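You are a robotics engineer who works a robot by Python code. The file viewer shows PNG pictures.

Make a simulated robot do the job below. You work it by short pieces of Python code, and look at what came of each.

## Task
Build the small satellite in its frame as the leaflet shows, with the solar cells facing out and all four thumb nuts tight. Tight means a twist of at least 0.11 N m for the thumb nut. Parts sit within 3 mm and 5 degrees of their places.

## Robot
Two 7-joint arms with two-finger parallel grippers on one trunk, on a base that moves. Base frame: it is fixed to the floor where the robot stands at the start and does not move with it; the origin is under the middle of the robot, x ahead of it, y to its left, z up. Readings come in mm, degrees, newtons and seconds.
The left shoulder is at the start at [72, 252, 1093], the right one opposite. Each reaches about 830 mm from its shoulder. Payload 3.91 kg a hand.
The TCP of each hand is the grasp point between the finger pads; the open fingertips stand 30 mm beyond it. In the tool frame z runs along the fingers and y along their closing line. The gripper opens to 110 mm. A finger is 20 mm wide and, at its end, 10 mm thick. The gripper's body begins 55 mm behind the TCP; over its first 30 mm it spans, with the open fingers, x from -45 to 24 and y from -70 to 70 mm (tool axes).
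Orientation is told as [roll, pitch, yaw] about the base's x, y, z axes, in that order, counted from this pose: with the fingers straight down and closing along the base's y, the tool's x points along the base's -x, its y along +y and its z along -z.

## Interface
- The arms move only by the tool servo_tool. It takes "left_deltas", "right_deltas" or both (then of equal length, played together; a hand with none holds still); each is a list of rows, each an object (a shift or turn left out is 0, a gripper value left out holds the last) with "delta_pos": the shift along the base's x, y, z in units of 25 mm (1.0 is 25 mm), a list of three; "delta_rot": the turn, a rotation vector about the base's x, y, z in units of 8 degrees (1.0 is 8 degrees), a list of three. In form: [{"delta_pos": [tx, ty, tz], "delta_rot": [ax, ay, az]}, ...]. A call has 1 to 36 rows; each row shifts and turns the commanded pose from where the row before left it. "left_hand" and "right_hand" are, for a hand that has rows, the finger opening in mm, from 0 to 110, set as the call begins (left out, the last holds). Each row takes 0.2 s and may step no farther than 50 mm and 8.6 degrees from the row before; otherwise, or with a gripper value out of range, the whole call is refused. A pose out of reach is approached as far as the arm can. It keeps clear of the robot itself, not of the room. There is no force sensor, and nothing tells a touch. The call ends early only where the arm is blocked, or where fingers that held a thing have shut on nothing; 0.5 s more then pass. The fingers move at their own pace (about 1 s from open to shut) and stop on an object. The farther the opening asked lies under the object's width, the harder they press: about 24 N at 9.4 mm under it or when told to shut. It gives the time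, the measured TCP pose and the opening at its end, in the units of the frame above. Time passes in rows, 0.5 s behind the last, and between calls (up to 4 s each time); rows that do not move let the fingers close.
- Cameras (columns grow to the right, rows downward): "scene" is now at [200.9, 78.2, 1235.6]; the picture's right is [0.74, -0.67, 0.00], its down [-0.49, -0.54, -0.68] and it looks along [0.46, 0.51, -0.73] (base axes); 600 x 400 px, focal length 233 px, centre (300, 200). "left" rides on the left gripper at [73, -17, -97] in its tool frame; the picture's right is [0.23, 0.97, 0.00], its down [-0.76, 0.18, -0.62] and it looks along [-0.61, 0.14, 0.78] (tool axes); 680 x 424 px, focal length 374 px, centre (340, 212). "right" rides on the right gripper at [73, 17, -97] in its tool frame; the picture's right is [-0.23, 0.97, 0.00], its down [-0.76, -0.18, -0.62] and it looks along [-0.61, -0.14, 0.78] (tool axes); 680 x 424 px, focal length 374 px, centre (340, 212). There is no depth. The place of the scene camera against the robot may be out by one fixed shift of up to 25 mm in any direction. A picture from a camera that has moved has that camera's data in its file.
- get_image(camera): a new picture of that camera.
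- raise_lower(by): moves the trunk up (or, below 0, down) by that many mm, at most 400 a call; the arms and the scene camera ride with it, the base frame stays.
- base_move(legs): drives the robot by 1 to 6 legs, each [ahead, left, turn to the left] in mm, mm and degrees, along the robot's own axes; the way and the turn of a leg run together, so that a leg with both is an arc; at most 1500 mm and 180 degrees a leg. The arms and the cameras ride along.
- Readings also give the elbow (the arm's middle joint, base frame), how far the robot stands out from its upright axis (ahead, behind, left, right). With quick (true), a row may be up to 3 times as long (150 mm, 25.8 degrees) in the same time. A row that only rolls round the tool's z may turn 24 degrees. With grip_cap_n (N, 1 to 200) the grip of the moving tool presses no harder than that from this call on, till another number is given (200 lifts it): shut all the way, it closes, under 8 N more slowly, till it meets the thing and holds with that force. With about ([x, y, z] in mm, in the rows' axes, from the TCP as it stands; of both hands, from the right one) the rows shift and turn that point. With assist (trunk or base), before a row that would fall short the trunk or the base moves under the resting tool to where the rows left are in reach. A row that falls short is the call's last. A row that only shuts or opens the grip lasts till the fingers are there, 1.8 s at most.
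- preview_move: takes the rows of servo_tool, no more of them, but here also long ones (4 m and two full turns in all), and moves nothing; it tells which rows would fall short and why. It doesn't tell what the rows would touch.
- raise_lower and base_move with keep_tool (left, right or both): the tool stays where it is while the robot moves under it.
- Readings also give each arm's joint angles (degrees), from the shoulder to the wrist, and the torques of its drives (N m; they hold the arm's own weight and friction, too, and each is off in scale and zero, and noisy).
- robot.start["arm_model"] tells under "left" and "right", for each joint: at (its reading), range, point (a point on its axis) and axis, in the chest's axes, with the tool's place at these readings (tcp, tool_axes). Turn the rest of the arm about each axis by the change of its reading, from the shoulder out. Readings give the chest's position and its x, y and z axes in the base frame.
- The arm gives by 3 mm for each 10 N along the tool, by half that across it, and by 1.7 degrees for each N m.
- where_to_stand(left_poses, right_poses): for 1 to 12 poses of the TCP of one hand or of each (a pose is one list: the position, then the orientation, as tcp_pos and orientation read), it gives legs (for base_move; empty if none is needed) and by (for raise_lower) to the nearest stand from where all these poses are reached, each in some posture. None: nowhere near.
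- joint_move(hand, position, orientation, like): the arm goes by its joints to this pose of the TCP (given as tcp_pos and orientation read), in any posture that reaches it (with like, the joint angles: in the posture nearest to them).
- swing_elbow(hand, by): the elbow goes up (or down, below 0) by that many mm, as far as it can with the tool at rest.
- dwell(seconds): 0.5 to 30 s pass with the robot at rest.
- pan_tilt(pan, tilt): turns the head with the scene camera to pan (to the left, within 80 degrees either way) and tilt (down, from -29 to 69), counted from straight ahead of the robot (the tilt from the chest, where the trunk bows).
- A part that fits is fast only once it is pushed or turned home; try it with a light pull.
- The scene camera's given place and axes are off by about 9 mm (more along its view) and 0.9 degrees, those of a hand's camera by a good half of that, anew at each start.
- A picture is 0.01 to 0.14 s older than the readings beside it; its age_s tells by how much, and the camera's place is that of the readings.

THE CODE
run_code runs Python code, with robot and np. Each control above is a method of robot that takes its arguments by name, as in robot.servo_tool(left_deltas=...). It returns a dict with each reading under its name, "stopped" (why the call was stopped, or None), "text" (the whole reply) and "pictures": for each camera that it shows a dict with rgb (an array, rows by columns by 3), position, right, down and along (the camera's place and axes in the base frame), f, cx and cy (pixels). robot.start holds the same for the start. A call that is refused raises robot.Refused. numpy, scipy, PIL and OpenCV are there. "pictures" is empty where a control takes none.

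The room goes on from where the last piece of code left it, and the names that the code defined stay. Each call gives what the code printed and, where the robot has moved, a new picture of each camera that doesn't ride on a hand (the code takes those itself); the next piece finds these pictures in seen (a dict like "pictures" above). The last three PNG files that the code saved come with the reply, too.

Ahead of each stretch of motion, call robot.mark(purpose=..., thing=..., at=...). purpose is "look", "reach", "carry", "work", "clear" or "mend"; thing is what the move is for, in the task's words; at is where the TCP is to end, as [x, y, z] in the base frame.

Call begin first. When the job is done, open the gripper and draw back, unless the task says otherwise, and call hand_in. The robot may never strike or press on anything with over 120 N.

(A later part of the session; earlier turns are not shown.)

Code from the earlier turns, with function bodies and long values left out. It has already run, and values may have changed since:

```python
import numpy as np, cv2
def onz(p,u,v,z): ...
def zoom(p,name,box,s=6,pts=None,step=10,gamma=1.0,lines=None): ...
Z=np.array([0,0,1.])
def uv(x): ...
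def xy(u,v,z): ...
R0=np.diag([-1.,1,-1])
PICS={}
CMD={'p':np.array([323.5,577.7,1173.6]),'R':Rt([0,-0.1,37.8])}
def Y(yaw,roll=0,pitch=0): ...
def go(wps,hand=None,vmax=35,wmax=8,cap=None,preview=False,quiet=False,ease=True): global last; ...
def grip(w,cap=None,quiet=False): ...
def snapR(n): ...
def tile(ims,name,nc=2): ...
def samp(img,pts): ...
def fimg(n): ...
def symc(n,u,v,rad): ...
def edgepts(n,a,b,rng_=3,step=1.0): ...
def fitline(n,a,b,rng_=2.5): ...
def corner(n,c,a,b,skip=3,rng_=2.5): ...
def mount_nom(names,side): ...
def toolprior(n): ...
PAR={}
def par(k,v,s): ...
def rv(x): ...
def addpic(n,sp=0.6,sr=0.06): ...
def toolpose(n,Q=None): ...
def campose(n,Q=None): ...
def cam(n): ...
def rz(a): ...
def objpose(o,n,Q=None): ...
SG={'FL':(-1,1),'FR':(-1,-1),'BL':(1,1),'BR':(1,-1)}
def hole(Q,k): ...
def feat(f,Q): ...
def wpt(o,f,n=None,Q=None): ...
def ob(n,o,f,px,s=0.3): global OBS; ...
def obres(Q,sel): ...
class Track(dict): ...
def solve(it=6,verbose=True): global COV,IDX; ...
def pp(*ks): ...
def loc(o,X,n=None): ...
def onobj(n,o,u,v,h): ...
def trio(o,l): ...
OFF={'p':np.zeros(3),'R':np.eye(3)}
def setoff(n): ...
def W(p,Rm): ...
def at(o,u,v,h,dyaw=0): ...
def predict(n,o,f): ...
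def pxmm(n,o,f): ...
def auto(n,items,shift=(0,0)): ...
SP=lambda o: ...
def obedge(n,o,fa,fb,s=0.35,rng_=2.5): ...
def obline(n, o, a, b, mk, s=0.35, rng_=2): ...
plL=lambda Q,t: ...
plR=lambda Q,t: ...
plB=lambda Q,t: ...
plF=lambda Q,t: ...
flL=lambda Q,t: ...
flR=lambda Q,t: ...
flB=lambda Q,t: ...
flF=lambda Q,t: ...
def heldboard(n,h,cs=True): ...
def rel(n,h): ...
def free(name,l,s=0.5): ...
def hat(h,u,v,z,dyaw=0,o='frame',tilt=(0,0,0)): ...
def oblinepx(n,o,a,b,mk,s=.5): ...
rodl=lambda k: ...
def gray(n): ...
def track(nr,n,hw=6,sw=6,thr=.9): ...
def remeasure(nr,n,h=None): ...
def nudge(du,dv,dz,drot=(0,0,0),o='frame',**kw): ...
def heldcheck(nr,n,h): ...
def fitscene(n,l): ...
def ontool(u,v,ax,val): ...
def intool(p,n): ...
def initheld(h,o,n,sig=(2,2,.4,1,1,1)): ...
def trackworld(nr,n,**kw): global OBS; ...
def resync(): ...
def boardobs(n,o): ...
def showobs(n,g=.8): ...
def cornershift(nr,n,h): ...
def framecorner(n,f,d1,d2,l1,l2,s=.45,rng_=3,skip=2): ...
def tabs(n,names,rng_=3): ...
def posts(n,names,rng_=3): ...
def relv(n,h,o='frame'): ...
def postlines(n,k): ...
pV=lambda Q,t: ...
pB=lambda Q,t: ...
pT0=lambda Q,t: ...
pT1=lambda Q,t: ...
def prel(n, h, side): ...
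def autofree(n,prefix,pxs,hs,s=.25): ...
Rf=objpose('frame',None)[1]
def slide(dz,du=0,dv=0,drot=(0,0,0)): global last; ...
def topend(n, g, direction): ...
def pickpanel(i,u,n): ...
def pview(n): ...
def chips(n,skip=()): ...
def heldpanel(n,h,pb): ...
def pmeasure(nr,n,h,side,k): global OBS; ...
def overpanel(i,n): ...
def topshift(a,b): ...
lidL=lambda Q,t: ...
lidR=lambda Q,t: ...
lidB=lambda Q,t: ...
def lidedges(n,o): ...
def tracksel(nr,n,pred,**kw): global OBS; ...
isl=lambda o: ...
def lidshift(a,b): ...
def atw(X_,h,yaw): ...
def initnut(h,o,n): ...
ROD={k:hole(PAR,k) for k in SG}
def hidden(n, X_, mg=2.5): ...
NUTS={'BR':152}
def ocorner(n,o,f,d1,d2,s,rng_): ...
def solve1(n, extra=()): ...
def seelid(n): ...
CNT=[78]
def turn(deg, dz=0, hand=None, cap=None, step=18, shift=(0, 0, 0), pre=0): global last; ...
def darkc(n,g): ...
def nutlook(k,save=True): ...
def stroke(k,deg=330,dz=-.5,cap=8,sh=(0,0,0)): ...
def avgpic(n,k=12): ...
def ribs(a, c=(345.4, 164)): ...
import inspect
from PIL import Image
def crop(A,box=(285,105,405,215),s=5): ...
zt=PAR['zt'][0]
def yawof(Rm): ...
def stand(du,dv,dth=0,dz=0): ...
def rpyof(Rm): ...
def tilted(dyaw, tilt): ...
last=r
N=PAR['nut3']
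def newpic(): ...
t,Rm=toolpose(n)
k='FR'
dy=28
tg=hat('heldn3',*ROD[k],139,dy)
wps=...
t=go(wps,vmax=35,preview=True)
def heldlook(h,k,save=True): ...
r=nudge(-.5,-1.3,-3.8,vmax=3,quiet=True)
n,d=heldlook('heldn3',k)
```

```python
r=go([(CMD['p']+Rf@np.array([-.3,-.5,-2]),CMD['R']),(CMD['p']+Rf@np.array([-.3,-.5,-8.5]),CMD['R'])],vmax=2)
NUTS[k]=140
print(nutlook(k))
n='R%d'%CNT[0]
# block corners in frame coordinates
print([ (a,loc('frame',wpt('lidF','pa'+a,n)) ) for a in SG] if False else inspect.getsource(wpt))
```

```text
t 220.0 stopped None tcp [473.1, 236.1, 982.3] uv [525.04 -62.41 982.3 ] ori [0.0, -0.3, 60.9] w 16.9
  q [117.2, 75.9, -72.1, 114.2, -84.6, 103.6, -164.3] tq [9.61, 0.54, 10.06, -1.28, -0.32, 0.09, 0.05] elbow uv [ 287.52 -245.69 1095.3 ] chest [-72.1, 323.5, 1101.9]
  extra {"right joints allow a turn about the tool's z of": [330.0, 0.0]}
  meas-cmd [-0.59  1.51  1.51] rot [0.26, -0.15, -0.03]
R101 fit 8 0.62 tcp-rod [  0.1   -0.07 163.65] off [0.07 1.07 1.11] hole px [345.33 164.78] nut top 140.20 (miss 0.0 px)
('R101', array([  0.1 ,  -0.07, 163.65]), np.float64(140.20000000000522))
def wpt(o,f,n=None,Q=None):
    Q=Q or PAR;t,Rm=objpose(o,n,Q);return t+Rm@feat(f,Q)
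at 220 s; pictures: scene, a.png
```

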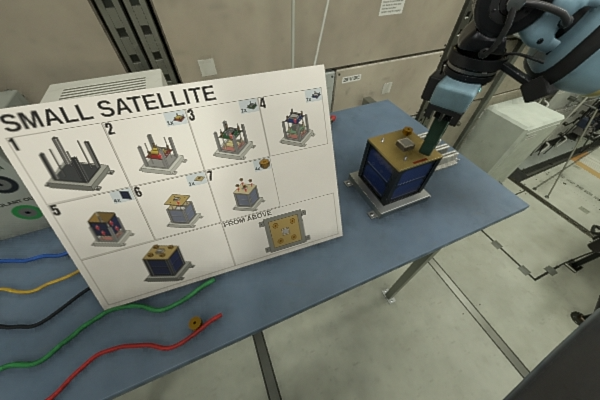

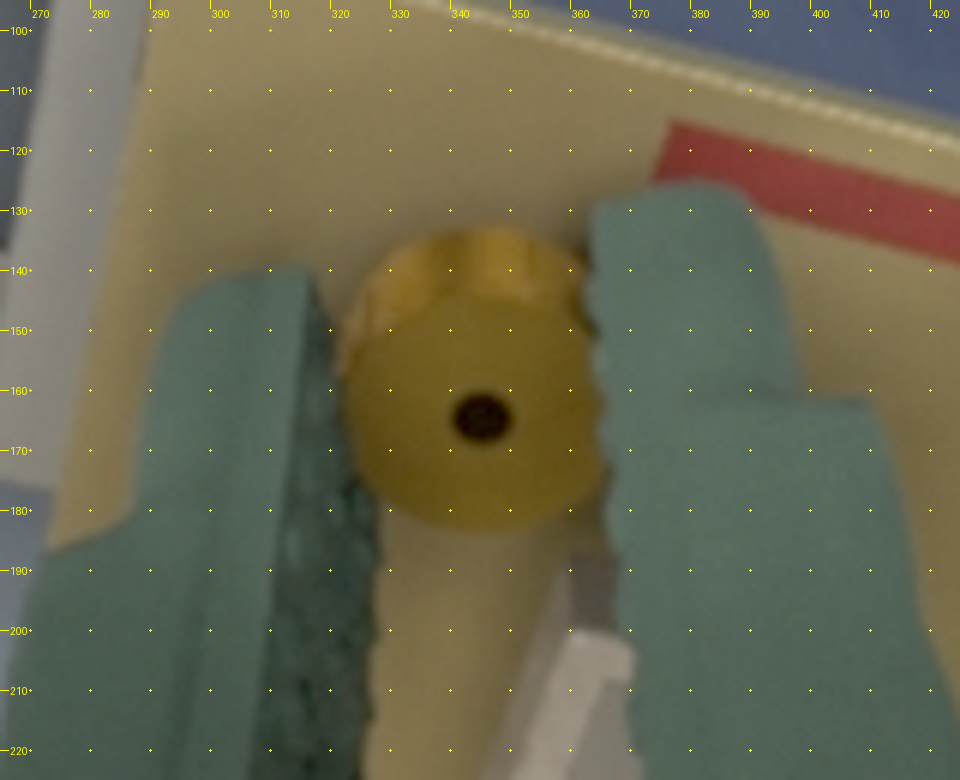

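```python
for a in SG: print(a,loc('frame',wpt('lidF','pa'+a,n)))
print(loc('frame',onz(cam(n),360.5,200,zt+135)))
c=cam(n);t,Rm=toolpose(n)
def tool_px(u,v,x=10):
    d=c['along']+c['right']*(u-c['cx'])/c['f']+c['down']*(v-c['cy'])/c['f'];o=Rm.T@(c['position']-t);d=Rm.T@d;return o+d*(x-o[0])/d[0]
for px in[(363.5,129),(380,124.5),(389,128),(393,137),(396,148),(399,161),(410,162),(316,140),(300,141),(292,148),(289,160),(287,181),(273,187)]: print(px,tool_px(*px))
```

```text
FL [ -9.38   9.35 135.5 ]
FR [ -9.44  -8.63 135.5 ]
BL [  8.6    9.29 135.5 ]
BR [  8.54  -8.69 135.5 ]
[-12.7  -12.02 135.  ]
(363.5, 129) [10.    9.34 30.46]
(380, 124.5) [10.   15.78 31.42]
(389, 128) [10.   18.82 27.02]
(393, 137) [10.   19.53 19.46]
(396, 148) [10.   19.71 11.31]
(399, 161) [10.   19.73  2.71]
(410, 162) [10.   22.99  0.89]
(316, 140) [10.   -9.38 29.33]
(300, 141) [ 10.   -16.02  31.28]
(292, 148) [ 10.   -18.79  26.7 ]
(289, 160) [ 10.   -18.91  17.66]
(287, 181) [ 10.   -17.9    3.43]
(273, 187) [ 10.   -22.52   1.33]
at 220 s; pictures: none, as the robot has not moved
```

```python
robot.mark(purpose="work",thing="thumb nut",at=[float(a) for a in last['right_tcp_pos']])
r=turn(112,0,hand=5,cap=8,step=12)
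print(nutlook(k))
zoom(PICS['R%d'%CNT[0]],'a.png',(300,80,440,200),8,gamma=.6)
```

```text
turn 112 t 222.6 None J7 -52.3 w 15.9 rot err [ 0.27 -0.17 -0.13] tq [9.9, 0.7, 10.35, -1.04, -0.33, 0.55, 0.11]
R102 fit 6 2.13 tcp-rod [ -0.27   0.35 163.44] off [-0.46  1.22  0.9 ] hole px [345.64 166.25] nut top 140.18 (miss 0.1 px)
('R102', array([ -0.27,   0.35, 163.44]), np.float64(140.1800000000052))
at 223 s; pictures: scene, a.png
```

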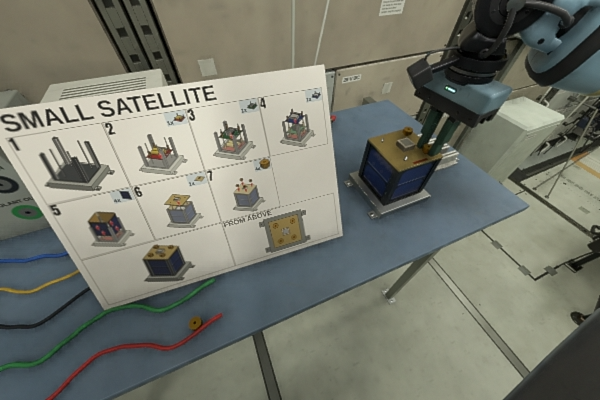

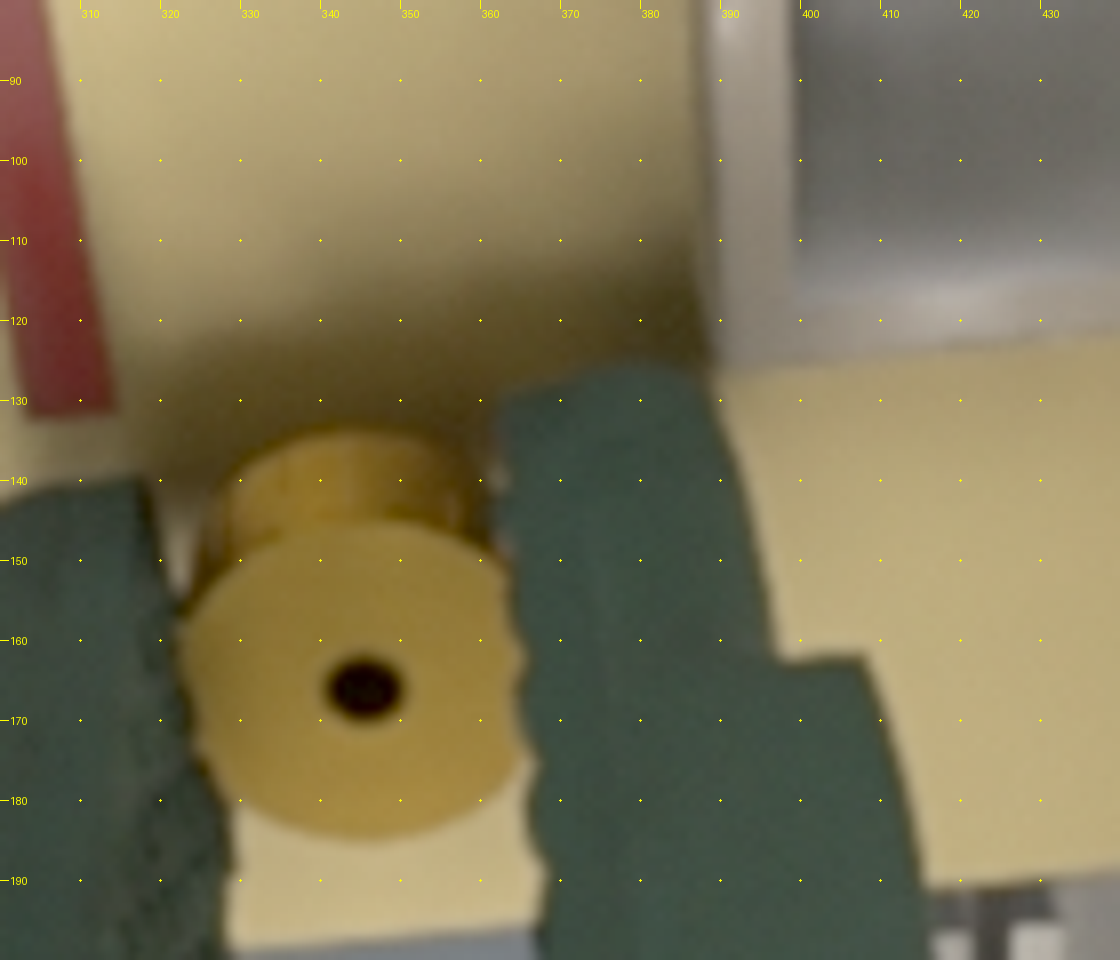

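```python
r=turn(217,0,step=18);assert r['stopped'] is None
a=nutlook(k,False)
def back(deg,lift=8,down=8,sh=(0,0,0),hand=24):
    global last
    n_=int(np.ceil(deg/23.5))+1;w=np.ones(n_);w[0]=w[-1]=.5;w/=w.sum();ax=CMD['R'][:,2];s=Rf@np.array(sh,float)
    rows=[{}]
    if lift: rows+=[{'delta_pos':[float(a) for a in (Z*lift+s)/25]}]
    rows+=[{'delta_rot':[float(a) for a in -ax*deg*x/8]} for x in w]
    if lift: rows+=[{'delta_pos':[0,0,-down/25]}]
    elif down or np.any(s): rows+=[{'delta_pos':[float(a) for a in (-Z*down+s)/25]}]
    r=robot.servo_tool(right_deltas=rows,right_hand=hand);last=r
    CMD['p']=CMD['p']+s+Z*(lift-down);CMD['R']=rv(-ax*deg)@CMD['R']
    print('back',deg,'t',r['t'],r['stopped'],'J7',r['right_joint angles'][6],'w',r['right_width'],'tq',r['right_joint torques'],'err',np.array(r['right_tcp_pos'])-CMD['p'])
    assert r['stopped'] is None and r['right_width']>19.5
    return r
r=back(330,8,8,sh=(-.3,-.3,0))
a=nutlook(k)
```

```text
turn 217 t 225.7 None J7 164.4 w 15.9 rot err [ 0.1  -0.1   0.17] tq [10.16, -0.74, 10.65, -1.44, -0.05, 0.24, 0.08]
R103 fit 5 0.81 tcp-rod [ -0.06  -0.07 162.81] off [-0.06  0.99  0.27] hole px [345.42 165.85] nut top 139.78 (miss 0.1 px)
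back 330 t 230.1 None J7 -165.5 w 24.1 tq [10.39, 0.26, 10.37, -0.81, -0.07, 0.05, 0.12] err [0.49 0.22 0.01]
R104 fit 8 0.61 tcp-rod [ -0.31  -0.5  162.73] off [0.06 0.9  0.2 ] hole px [346.28 166.74] nut top 139.64 (miss 0.1 px)
at 230 s; pictures: scene, a.png
```

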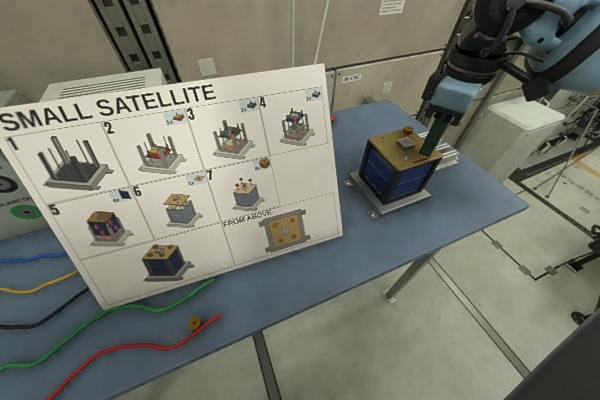

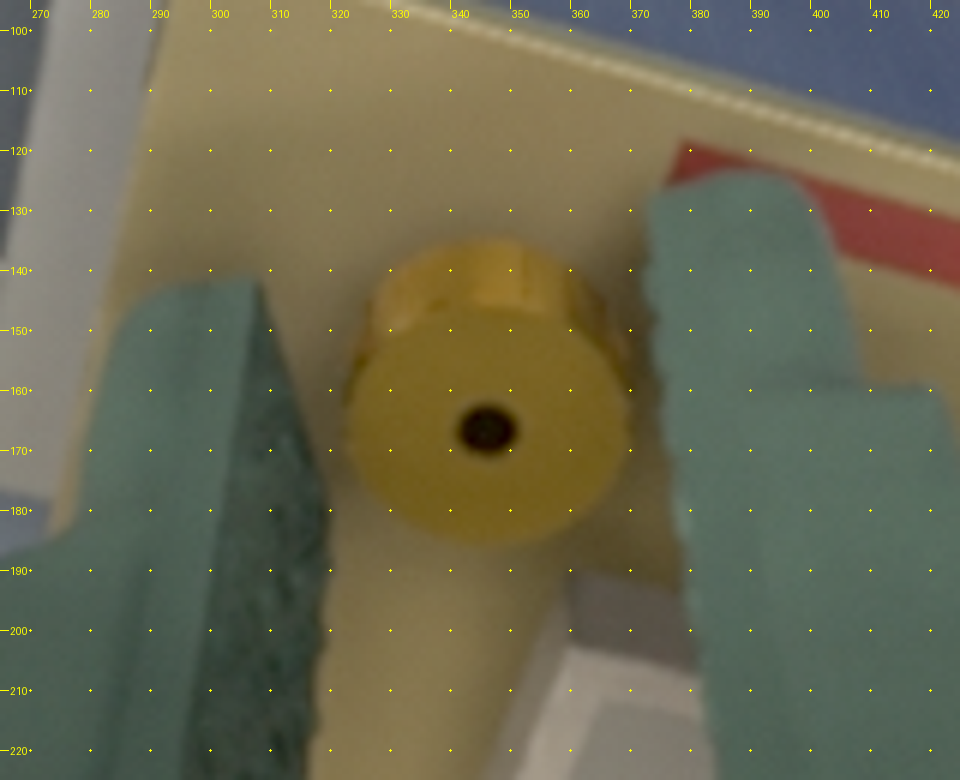

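```python
def fwd(k,deg=330,cap=8,hand=5,step=20,save=False):
    r=turn(deg,0,hand=hand,cap=cap,step=step,pre=1);assert r['stopped'] is None
    return nutlook(k,save)
NUTS[k]=139
for i in range(3):
    fwd(k)
    back(330,8,8,sh=(.15,.15,0) if i==0 else (0,0,0))
    a=nutlook(k,i==2)
    assert np.linalg.norm(a[1][:2])<1.3 and a[1][2]<164.5
```

```text
turn 330 t 235.3 None J7 164.4 w 16.1 rot err [-0.1  -0.    0.17] tq [11.56, -0.81, 11.6, -1.49, -0.29, 0.09, 0.02]
R105 fit 5 0.73 tcp-rod [ -0.24  -0.51 162.7 ] off [0.12 0.93 0.16] hole px [345.67 166.  ] nut top 138.94 (miss 0.0 px)
back 330 t 239.8 None J7 -165.5 w 23.9 tq [10.15, 0.3, 10.27, -0.63, -0.07, 0.03, 0.11] err [-0.65  0.02  2.41]
R106 fit 8 0.68 tcp-rod [ -0.21  -0.65 164.29] off [0.17 0.62 1.75] hole px [346.43 163.63] nut top 139.00 (miss 0.1 px)
turn 330 t 244.9 None J7 164.2 w 15.9 rot err [0.3  0.11 0.37] tq [10.04, 0.7, 10.33, -1.43, -0.33, 0.5, 0.03]
R107 fit 5 0.76 tcp-rod [ -0.14   0.01 163.95] off [-0.12  1.22  1.42] hole px [345.36 162.93] nut top 138.82 (miss 0.6 px)
back 330 t 250.0 None J7 -165.5 w 24.0 tq [10.2, 0.84, 10.27, -0.69, -0.13, 0.05, 0.07] err [-0.45  1.22 -0.29]
R108 fit 8 0.71 tcp-rod [  0.36  -0.37 162.7 ] off [0.5  1.16 0.16] hole px [346.67 163.52] nut top 138.52 (miss 0.2 px)
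turn 330 t 254.8 None J7 164.6 w 16.0 rot err [ 0.2   0.11 -0.03] tq [11.42, -0.19, 12.09, -2.38, -0.95, 0.05, 0.14]
R109 fit 5 0.84 tcp-rod [  0.19   0.02 161.87] off [ 0.15  1.41 -0.67] hole px [345.37 163.74] nut top 137.68 (miss 0.1 px)
back 330 t 259.2 None J7 -165.7 w 24.0 tq [10.55, 0.02, 10.32, -0.95, -0.13, 0.1, 0.14] err [-0.65  1.22 -0.29]
R110 fit 8 0.67 tcp-rod [  0.14  -0.35 162.62] off [0.3  1.06 0.08] hole px [346.29 163.03] nut top 137.68 (miss 0.1 px)
at 259 s; pictures: scene, a.png
```

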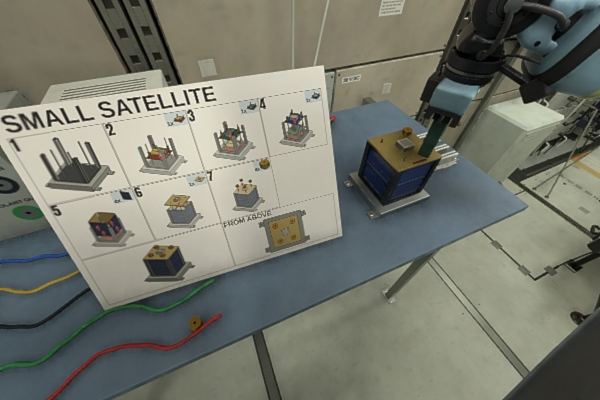

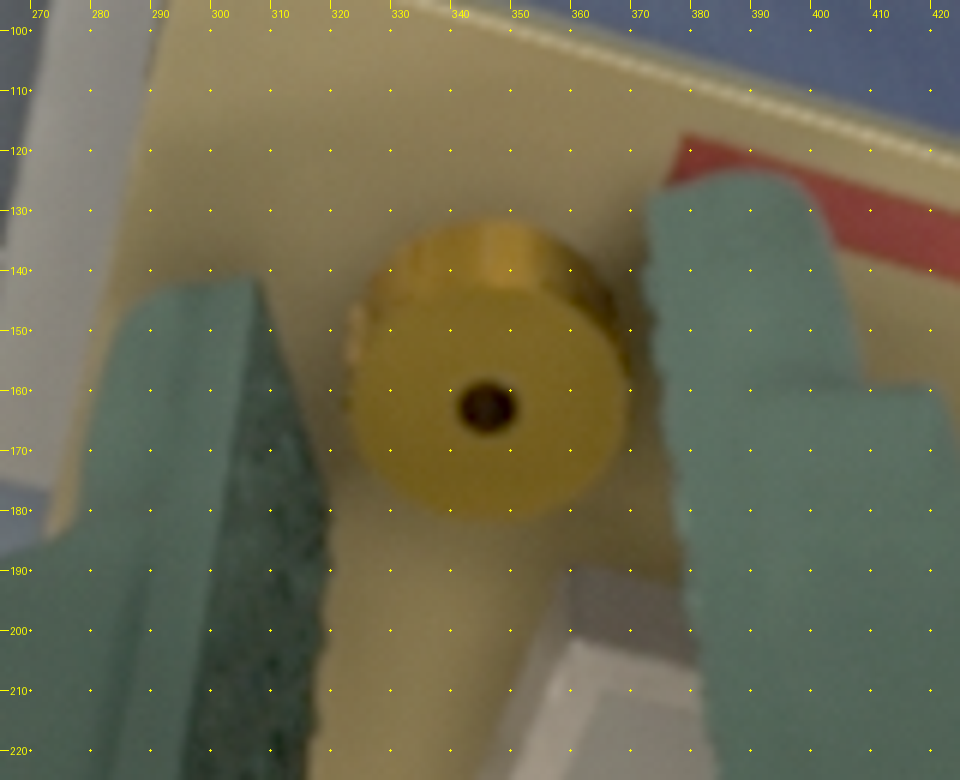

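```python
NUTS[k]=137.5
a=fwd(k,140,cap=200,hand=0,step=15);B0=avgpic(0,10)
r=turn(40,0,step=8);a=nutlook(k,False);B1=avgpic(0,10)
Image.fromarray(np.hstack([crop(a) for a in(B0,B1)])).save('a.png')
```

```text
turn 140 t 262.3 None J7 -25.5 w 15.4 rot err [-0.26  0.25 -0.03] tq [10.49, -1.14, 11.04, -1.55, -0.46, -0.58, 0.13]
R111 fit 6 0.61 tcp-rod [ -0.17  -0.86 162.76] off [0.32 0.47 0.22] hole px [344.7  160.89] nut top 137.64 (miss 0.0 px)
turn 40 t 263.8 None J7 14.9 w 15.4 rot err [-0.22  0.23 -0.13] tq [11.26, 0.29, 12.09, -1.37, -1.0, -0.33, 0.12]
R112 fit 7 0.43 tcp-rod [ -0.64  -0.35 162.76] off [-0.35  0.64  0.22] hole px [344.76 160.86] nut top 137.46 (miss 0.1 px)
at 264 s; pictures: scene, a.png
```

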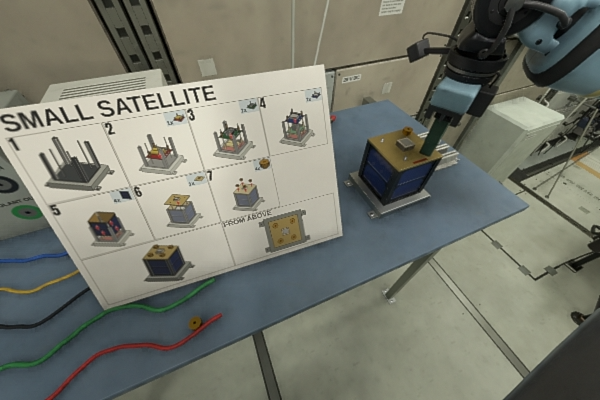

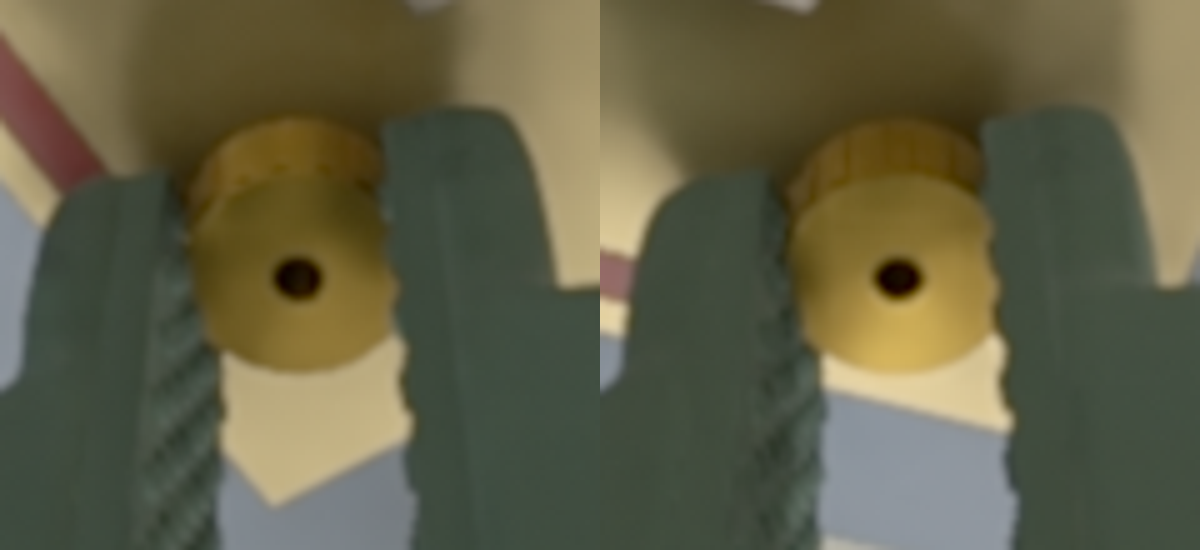

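```python
r=turn(115,0,step=14);a=nutlook(k,False);B0=avgpic(0,10)
r=turn(15,0,step=3);B1=avgpic(0,10)
Image.fromarray(np.hstack([crop(a) for a in(B0,B1)])).save('a.png')
```

```text
turn 115 t 266.1 None J7 129.4 w 16.6 rot err [-0.1  -0.2   0.27] tq [10.22, -0.31, 10.79, -0.8, -0.22, 0.04, 0.19]
R113 fit 2 0.99 tcp-rod [ -0.12   0.4  163.75] off [-0.32  1.55  1.21] hole px [345.52 163.07] nut top 139.30 (miss 0.6 px)
turn 15 t 267.6 None J7 144.4 w 16.0 rot err [-0.13  0.06  0.17] tq [10.24, 0.36, 10.83, -0.98, -0.13, 0.08, 0.09]
at 268 s; pictures: scene, a.png
```

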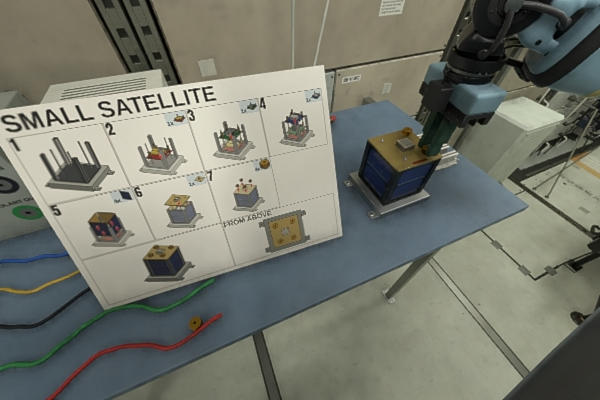

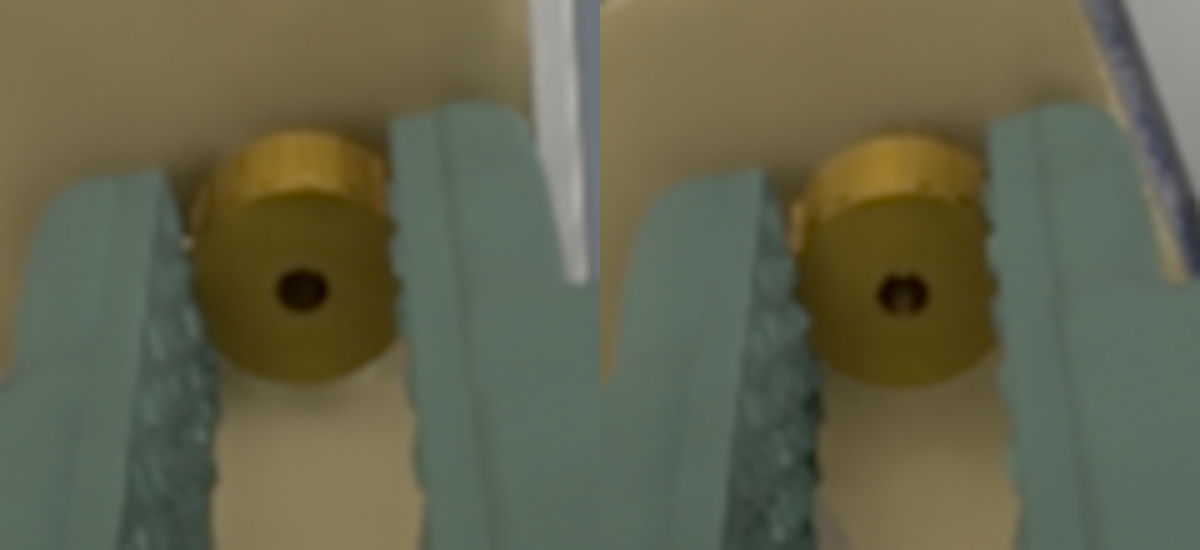

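```python
r=turn(21,0,step=4);a=nutlook(k,False);B2=avgpic(0,10)
Image.fromarray(np.hstack([crop(a) for a in(B0,B1,B2)])).save('a.png')
```

```text
turn 21 t 269.2 None J7 165.0 w 16.4 rot err [0.2  0.   0.47] tq [10.13, -0.05, 10.9, -0.95, -0.24, -0.06, 0.26]
R114 fit 5 0.82 tcp-rod [ -0.23  -0.17 163.12] off [-0.11  1.01  0.58] hole px [345.67 163.  ] nut top 137.72 (miss 0.7 px)
at 269 s; pictures: scene, a.png
```

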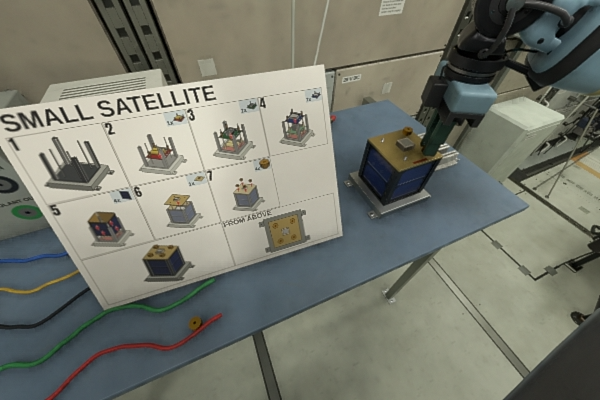

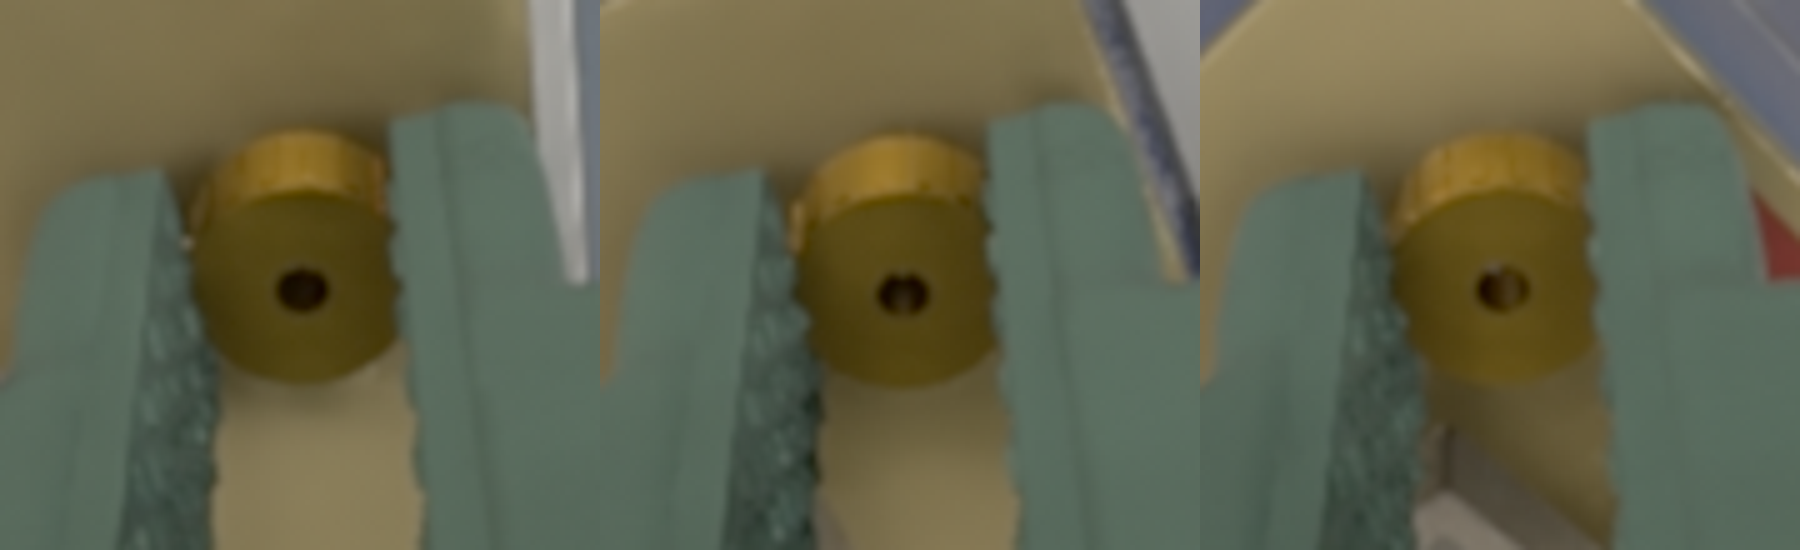

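```python
y0=yawof(CMD['R']);print(y0);y0-=360
OFF['p']=np.array([0,.8,.8]);OFF['R']=np.eye(3);yn=33.3+25-180
wps=[(CMD['p']+Z*22,CMD['R']),W(xy(505,-25,zt+208),Y(y0+15)),W(xy(452,110,zt+205),Y(y0+55)),W(xy(436,270,zt+165),Y(y0+100)),W(xy(438,392,zt+105),Y(yn-7)),W(xy(439,407,zt+75),Y(yn))]
t=go(wps,vmax=35,wmax=8.3,preview=True);print(t)
assert 'every row' in t
robot.mark(purpose="clear",thing="thumb nut",at=[float(a) for a in wps[0][0]])
r=grip(24,quiet=True);assert r['right_width']>20
robot.mark(purpose="reach",thing="thumb nut",at=[float(a) for a in xy(439,407,zt+38)])
r=go(wps,vmax=35,wmax=8.3)
n=newpic()
Image.fromarray(PICS[n]['rgb']).resize((1360,848),Image.BICUBIC).save('b.png')
zoom(PICS[n],'a.png',(280,60,400,170),9,gamma=.6)
```

```text
90.92607196630107
every row is in reach
t 274.3 stopped None tcp [143.3, 580.0, 893.3] uv [438.2  406.09 893.3 ] ori [0.1, -0.2, -121.5] w 24.3
  q [116.7, 2.4, -88.1, 102.2, -93.0, 92.6, 79.0] tq [15.55, -0.95, 10.93, 0.01, -0.01, 0.18, 0.12] elbow uv [ 483.04  102.78 1070.2 ] chest [-71.4, 324.3, 1101.7]
  extra {"right joints allow a turn about the tool's z of": [90.0, -250.0]}
  meas-cmd [-0.17 -0.39  0.85] rot [-0.22, 0.02, 0.2]
at 274 s; pictures: scene, b.png, a.png
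```

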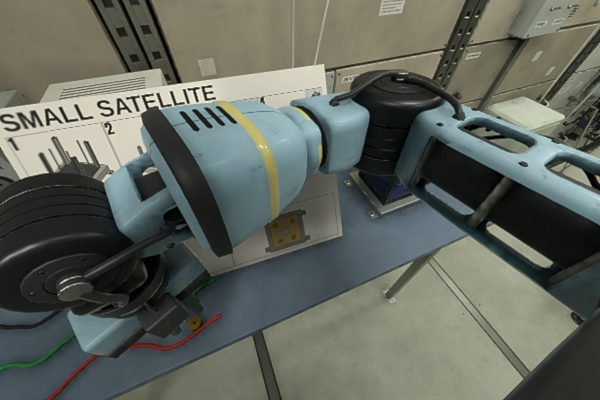

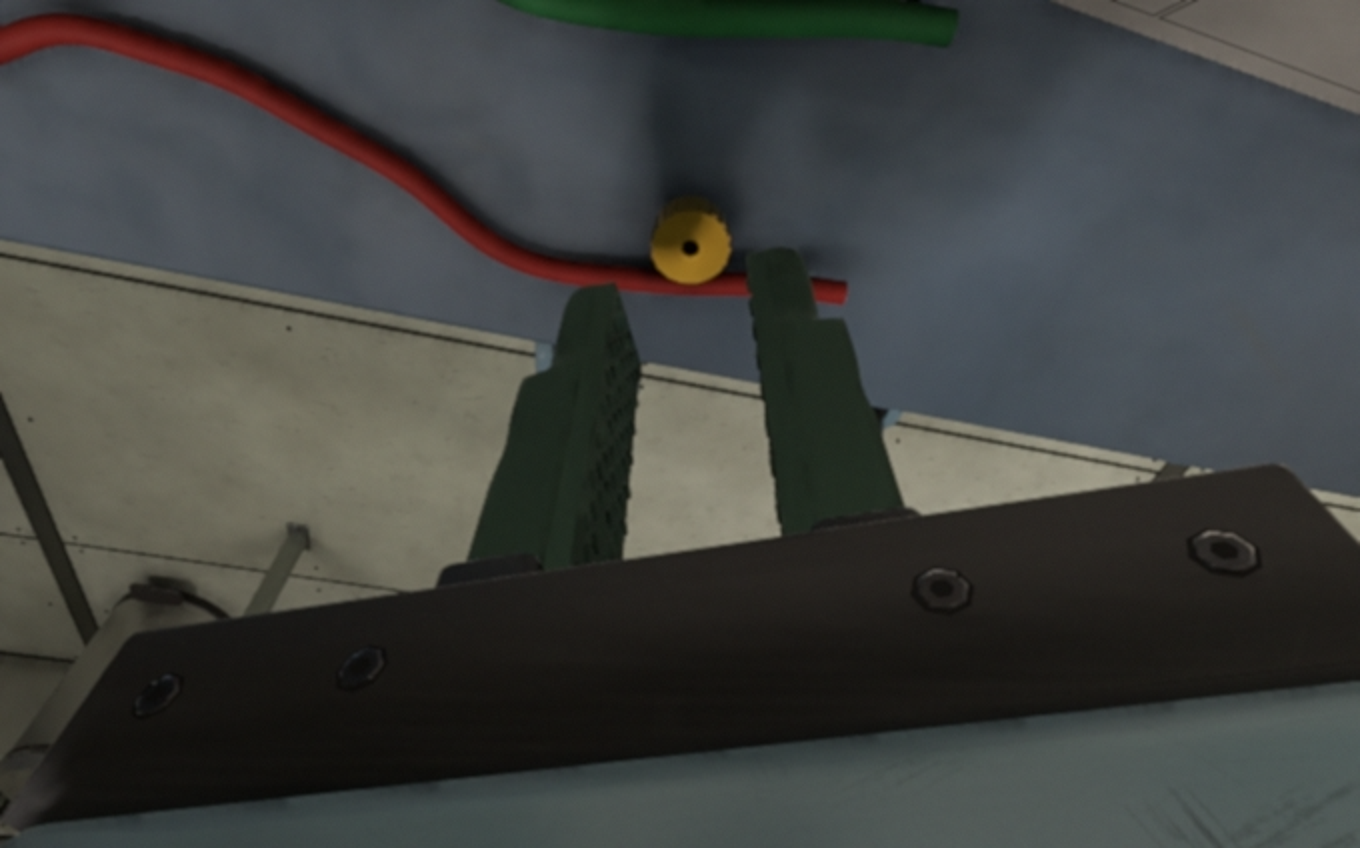

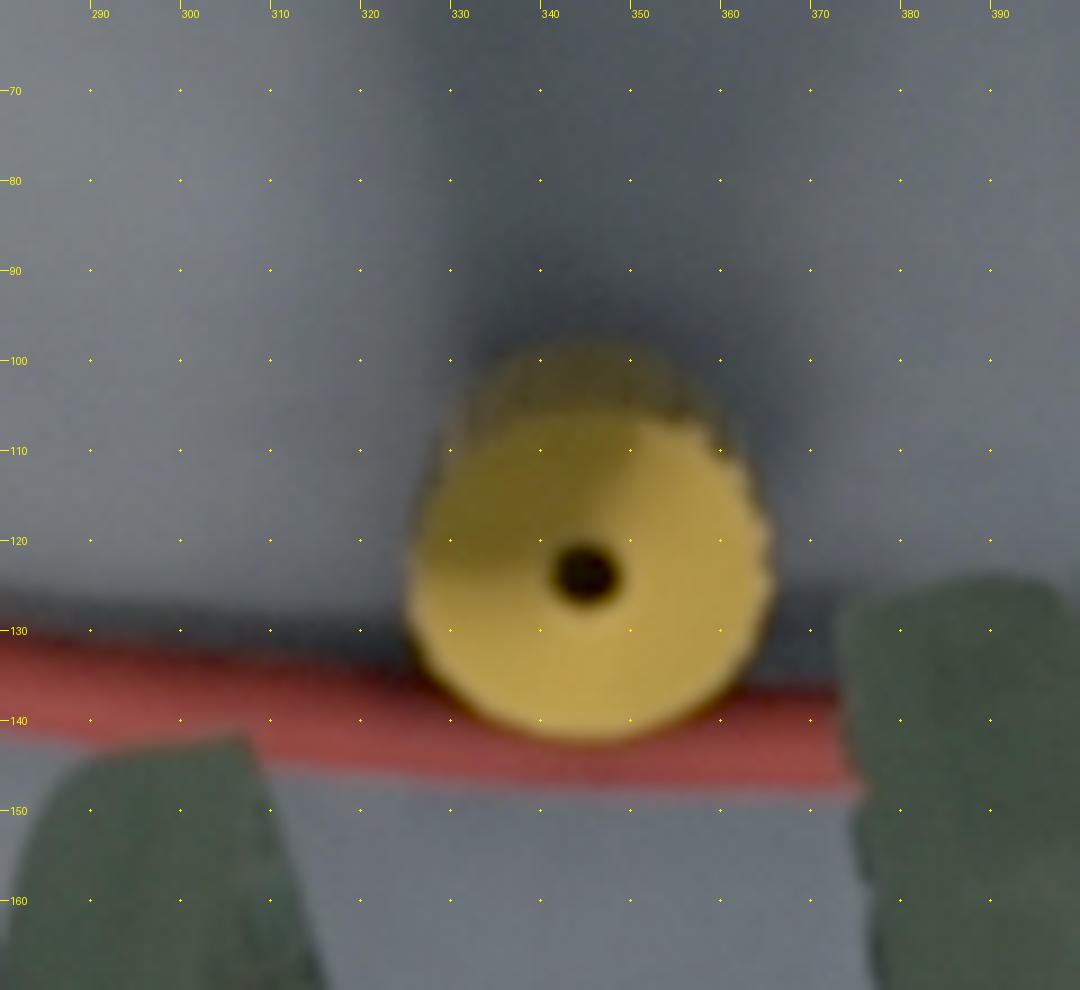

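```python
X=onz(cam(n),345,123.7,zt+13);par('nut2',[X[0],X[1],0],np.array([20,20,.01]));print(auto(n,[('nut2','nut')]));solve1(n,['nut2']);N=PAR['nut2'];print(N,uv(X))
for px in[(240,118),(262,131),(280,136),(310,139),(345,141.5),(372,142),(420,146)]: print(px,uv(onz(cam(n),*px,zt+3))-uv(X))
setoff(n)
```

```text
[array([344.71, 123.33])]
[142.75 579.8    0.  ] [437.51 406.06 831.25]
(240, 118) [-12.93  50.12 -10.  ]
(262, 131) [-17.58  38.89 -10.  ]
(280, 136) [-18.36  29.68 -10.  ]
(310, 139) [-16.68  14.49 -10.  ]
(345, 141.5) [-14.15  -3.31 -10.  ]
(372, 142) [-11.39 -16.91 -10.  ]
(420, 146) [ -8.17 -41.75 -10.  ]
off [-0.25 -0.06  0.69] [-0.26  0.03  0.26]
at 274 s; pictures: none, as the robot has not moved
```

```python
yn=33.3+10-180
r=go([atw(N,52,yn),atw(N,37.5,yn)],vmax=12)
n=newpic();print(predict(n,'nut2','nut'),auto(n,[('nut2','nut')]));solve1(n)
t,Rm=toolpose(n);print('nut in hand',(Rm@R0).T@(objpose('nut2',n)[0]-t))
zoom(PICS[n],'a.png',(245,85,445,235),5,gamma=.6)
```

```text
t 275.5 stopped None tcp [143.5, 579.2, 854.9] uv [437.93 405.31 854.9 ] ori [-0.1, 0.1, -137.1] w 24.3
  q [113.0, 2.7, -91.0, 102.1, -97.5, 90.0, 94.2] tq [15.41, -1.53, 11.25, 0.61, -0.18, 0.04, 0.04] elbow uv [ 483.89  100.42 1050.1 ] chest [-71.5, 324.4, 1101.7]
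  extra {"right joints allow a turn about the tool's z of": [80.0, -260.0]}
  meas-cmd [ 0.5  -0.66 -0.16] rot [-0.12, 0.03, -0.14]
[346.09 165.83] [array([345.97, 164.71])]
nut in hand [  0.16   0.3  -36.83]
at 276 s; pictures: scene, a.png
```

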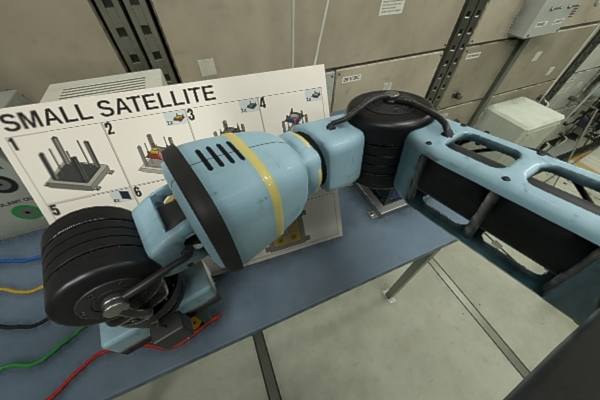

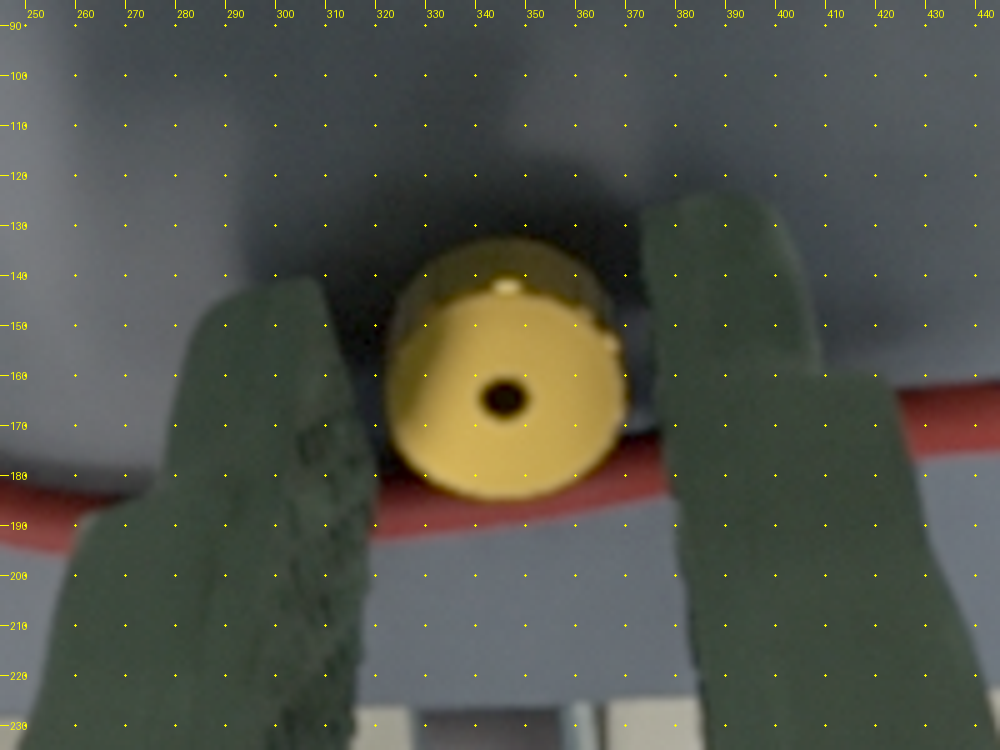

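```python
r=grip(8,cap=10,quiet=True);print(r['right_width'])
n=newpic();print(auto(n,[('nut2','nut')]));solve1(n);initnut('heldn2','nut2',n);print(PAR['heldn2'])
assert 14<r['right_width']<20
OFF['p']=np.array([-.1,.9,.3]);OFF['R']=np.eye(3)
k='FL';dy=21
tg=hat('heldn2',*ROD[k],138,dy)
wps=[atw(N,75,yn),W(xy(437,385,zt+115),Y(yn+10)),W(xy(436,270,zt+170),Y(yn+55)),W(xy(452,120,zt+200),Y(yn+115)),hat('heldn2',ROD[k][0]-25,ROD[k][1]+40,160,dy-30),hat('heldn2',*ROD[k],152,dy),tg]
t=go(wps,vmax=35,wmax=8.3,preview=True);print(t)
assert 'every row' in t
robot.mark(purpose="carry",thing="thumb nut",at=[float(a) for a in hat('heldn2',*ROD[k],127,dy)[0]])
r=go(wps,vmax=35,wmax=8.3)
n,d=heldlook('heldn2',k)
```

```text
16.7
[array([345.26, 164.74])]
[  0.12  -0.   -36.84   0.     0.     0.  ]
every row is in reach
t 282.1 stopped None tcp [446.8, 275.3, 994.6] uv [524.58 -15.21 994.6 ] ori [-0.2, 0.0, 54.2] w 16.7
  q [118.5, 69.6, -71.4, 116.3, -83.0, 105.6, -148.8] tq [11.6, 0.13, 10.63, -0.93, 0.02, 0.06, 0.11] elbow uv [ 319.64 -229.58 1097.  ] chest [-73.0, 323.1, 1103.8]
  extra {"right joints allow a turn about the tool's z of": [320.0, -20.0]}
  meas-cmd [-0.81  0.37  1.81] rot [-0.12, -0.16, 0.27]
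off [ 0.21 -0.16  1.09] [-0.15 -0.12  0.22]
R118 (9, np.float64(0.5763702651573929)) px [array([345.76, 165.09])] held [  0.28   0.14 -36.84  -0.     0.     0.  ] nut-rod [ -0.21  -0.99 138.8 ] axis [-0.02  0.19 57.3 ] T [ 0.37 -1.21 -0.08 -0.02  0.02  0.01]
at 282 s; pictures: scene, a.png
```

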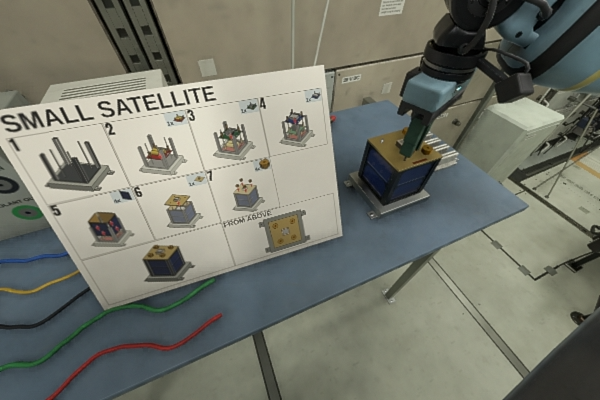

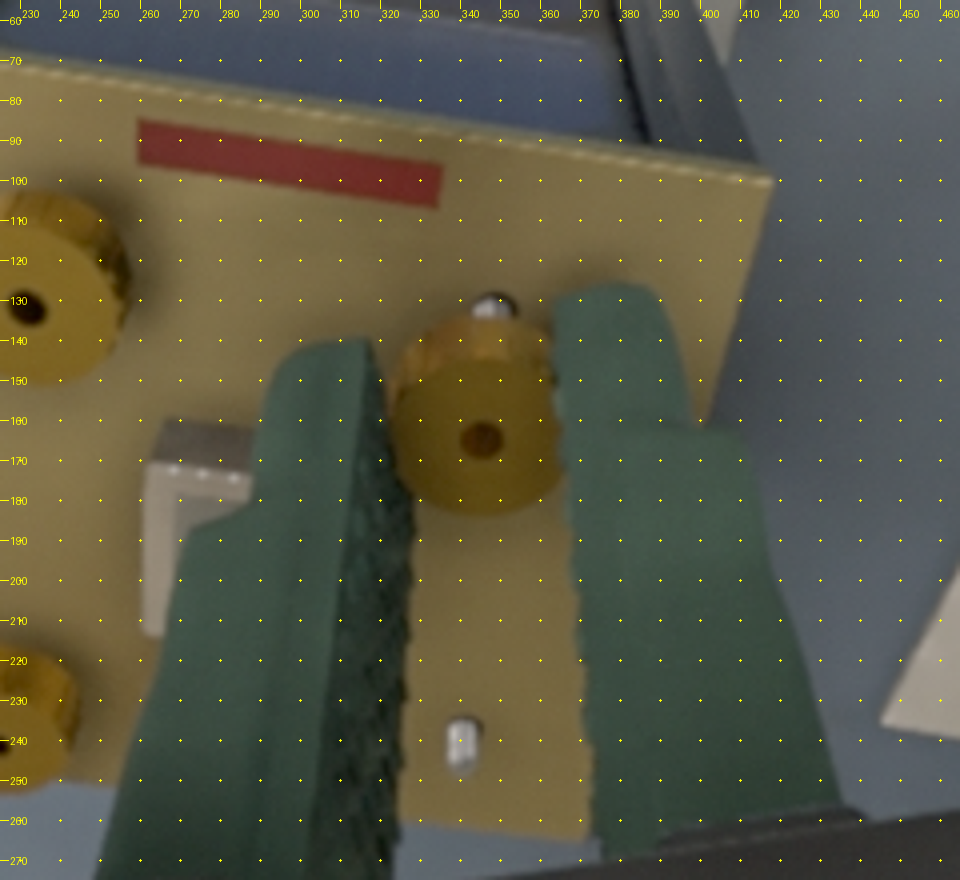

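```python
r=nudge(.1,.6,-3.8,vmax=3,quiet=True)
n,d=heldlook('heldn2',k,False)
assert np.linalg.norm(d[:2])<1.0
c_=-d[:2]*.8;dz=126.6-d[2]
r=go([(CMD['p']+Rf@np.array([*c_,-2]),CMD['R']),(CMD['p']+Rf@np.array([*c_,dz]),CMD['R'])],vmax=2)
NUTS[k]=140
print(nutlook(k))
```

```text
off [-0.04  0.29  2.17] [-0.19 -0.13  0.11]
R119 (9, np.float64(0.6090475240721419)) px [array([345.56, 165.13])] held [  0.28   0.07 -36.83  -0.     0.     0.  ] nut-rod [ -0.05   0.02 136.09] axis [-0.01  0.23 57.3 ] T [-0.18  0.26 -0.48  0.01  0.02  0.  ]
t 284.1 stopped None tcp [446.7, 274.4, 983.8] uv [524.01 -15.9  983.8 ] ori [-0.1, 0.0, 54.0] w 16.6
  q [117.1, 69.8, -71.8, 116.7, -84.1, 104.1, -148.8] tq [10.01, -0.28, 8.84, -1.79, -0.78, -0.12, 0.02] elbow uv [ 318.72 -229.7  1095.4 ] chest [-73.5, 323.1, 1103.9]
  extra {"right joints allow a turn about the tool's z of": [320.0, -20.0]}
  meas-cmd [-0.71 -1.1   4.3 ] rot [-0.06, -0.08, 0.07]
R120 fit 9 0.67 tcp-rod [ -0.14   0.01 164.46] off [0.04 0.36 3.21] hole px [345.46 164.48] nut top 140.28 (miss 0.2 px)
('R120', array([ -0.14,   0.01, 164.46]), np.float64(140.28000000000526))
at 284 s; pictures: scene, a.png
```

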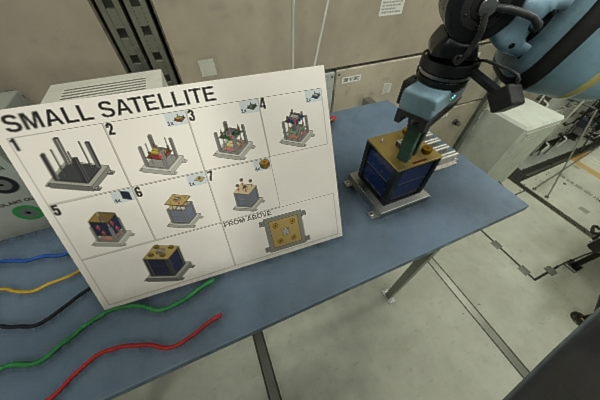

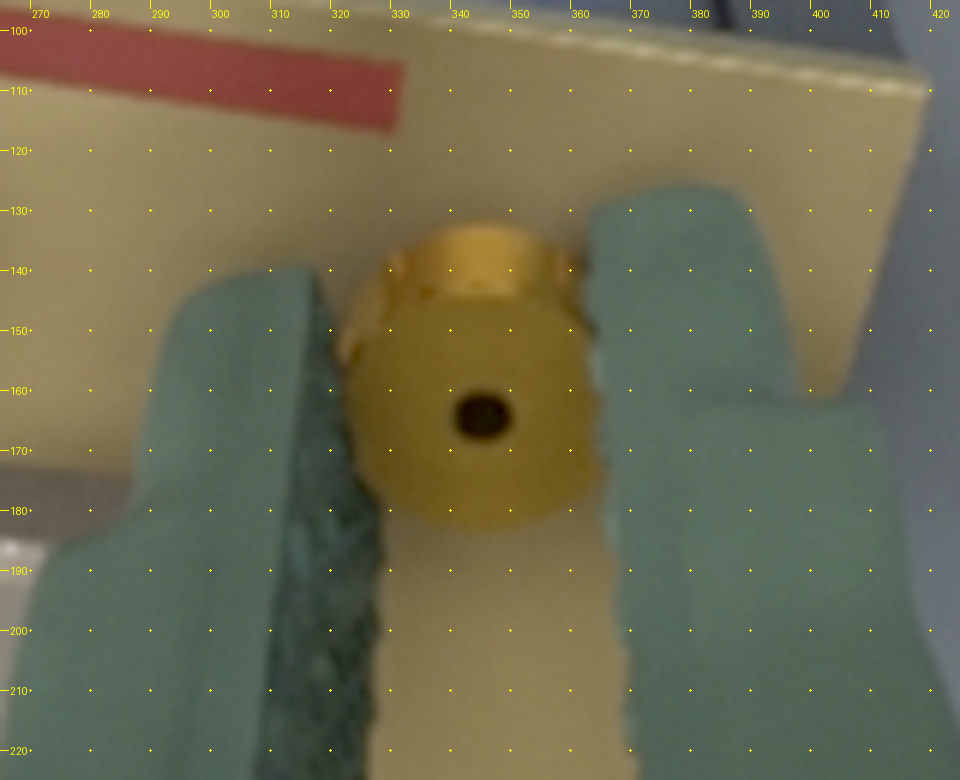

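```python
robot.mark(purpose="work",thing="thumb nut",at=[float(a) for a in last['right_tcp_pos']])
NUTS[k]=139.5
fwd(k,317,step=15)
back(318,8.5,7.7,sh=(-.2,.2,0),hand=21)
a=nutlook(k)
```

```text
turn 317 t 289.3 None J7 167.9 w 16.1 rot err [ 0.21 -0.08  0.07] tq [10.8, -0.76, 10.37, -1.33, -0.14, 0.14, 0.04]
R121 fit 9 0.42 tcp-rod [  0.04   0.11 162.28] off [0.14 0.54 1.03] hole px [345.32 165.93] nut top 139.72 (miss 0.1 px)
back 318 t 293.5 None J7 -150.3 w 20.9 tq [11.62, 0.39, 10.36, -0.77, -0.03, 0.1, 0.13] err [ 0.07 -0.95  0.3 ]
R122 fit 8 0.47 tcp-rod [ -0.05  -0.53 162.84] off [ 0.69 -0.11  0.79] hole px [346.82 165.94] nut top 139.72 (miss 0.3 px)
at 294 s; pictures: scene, a.png
```

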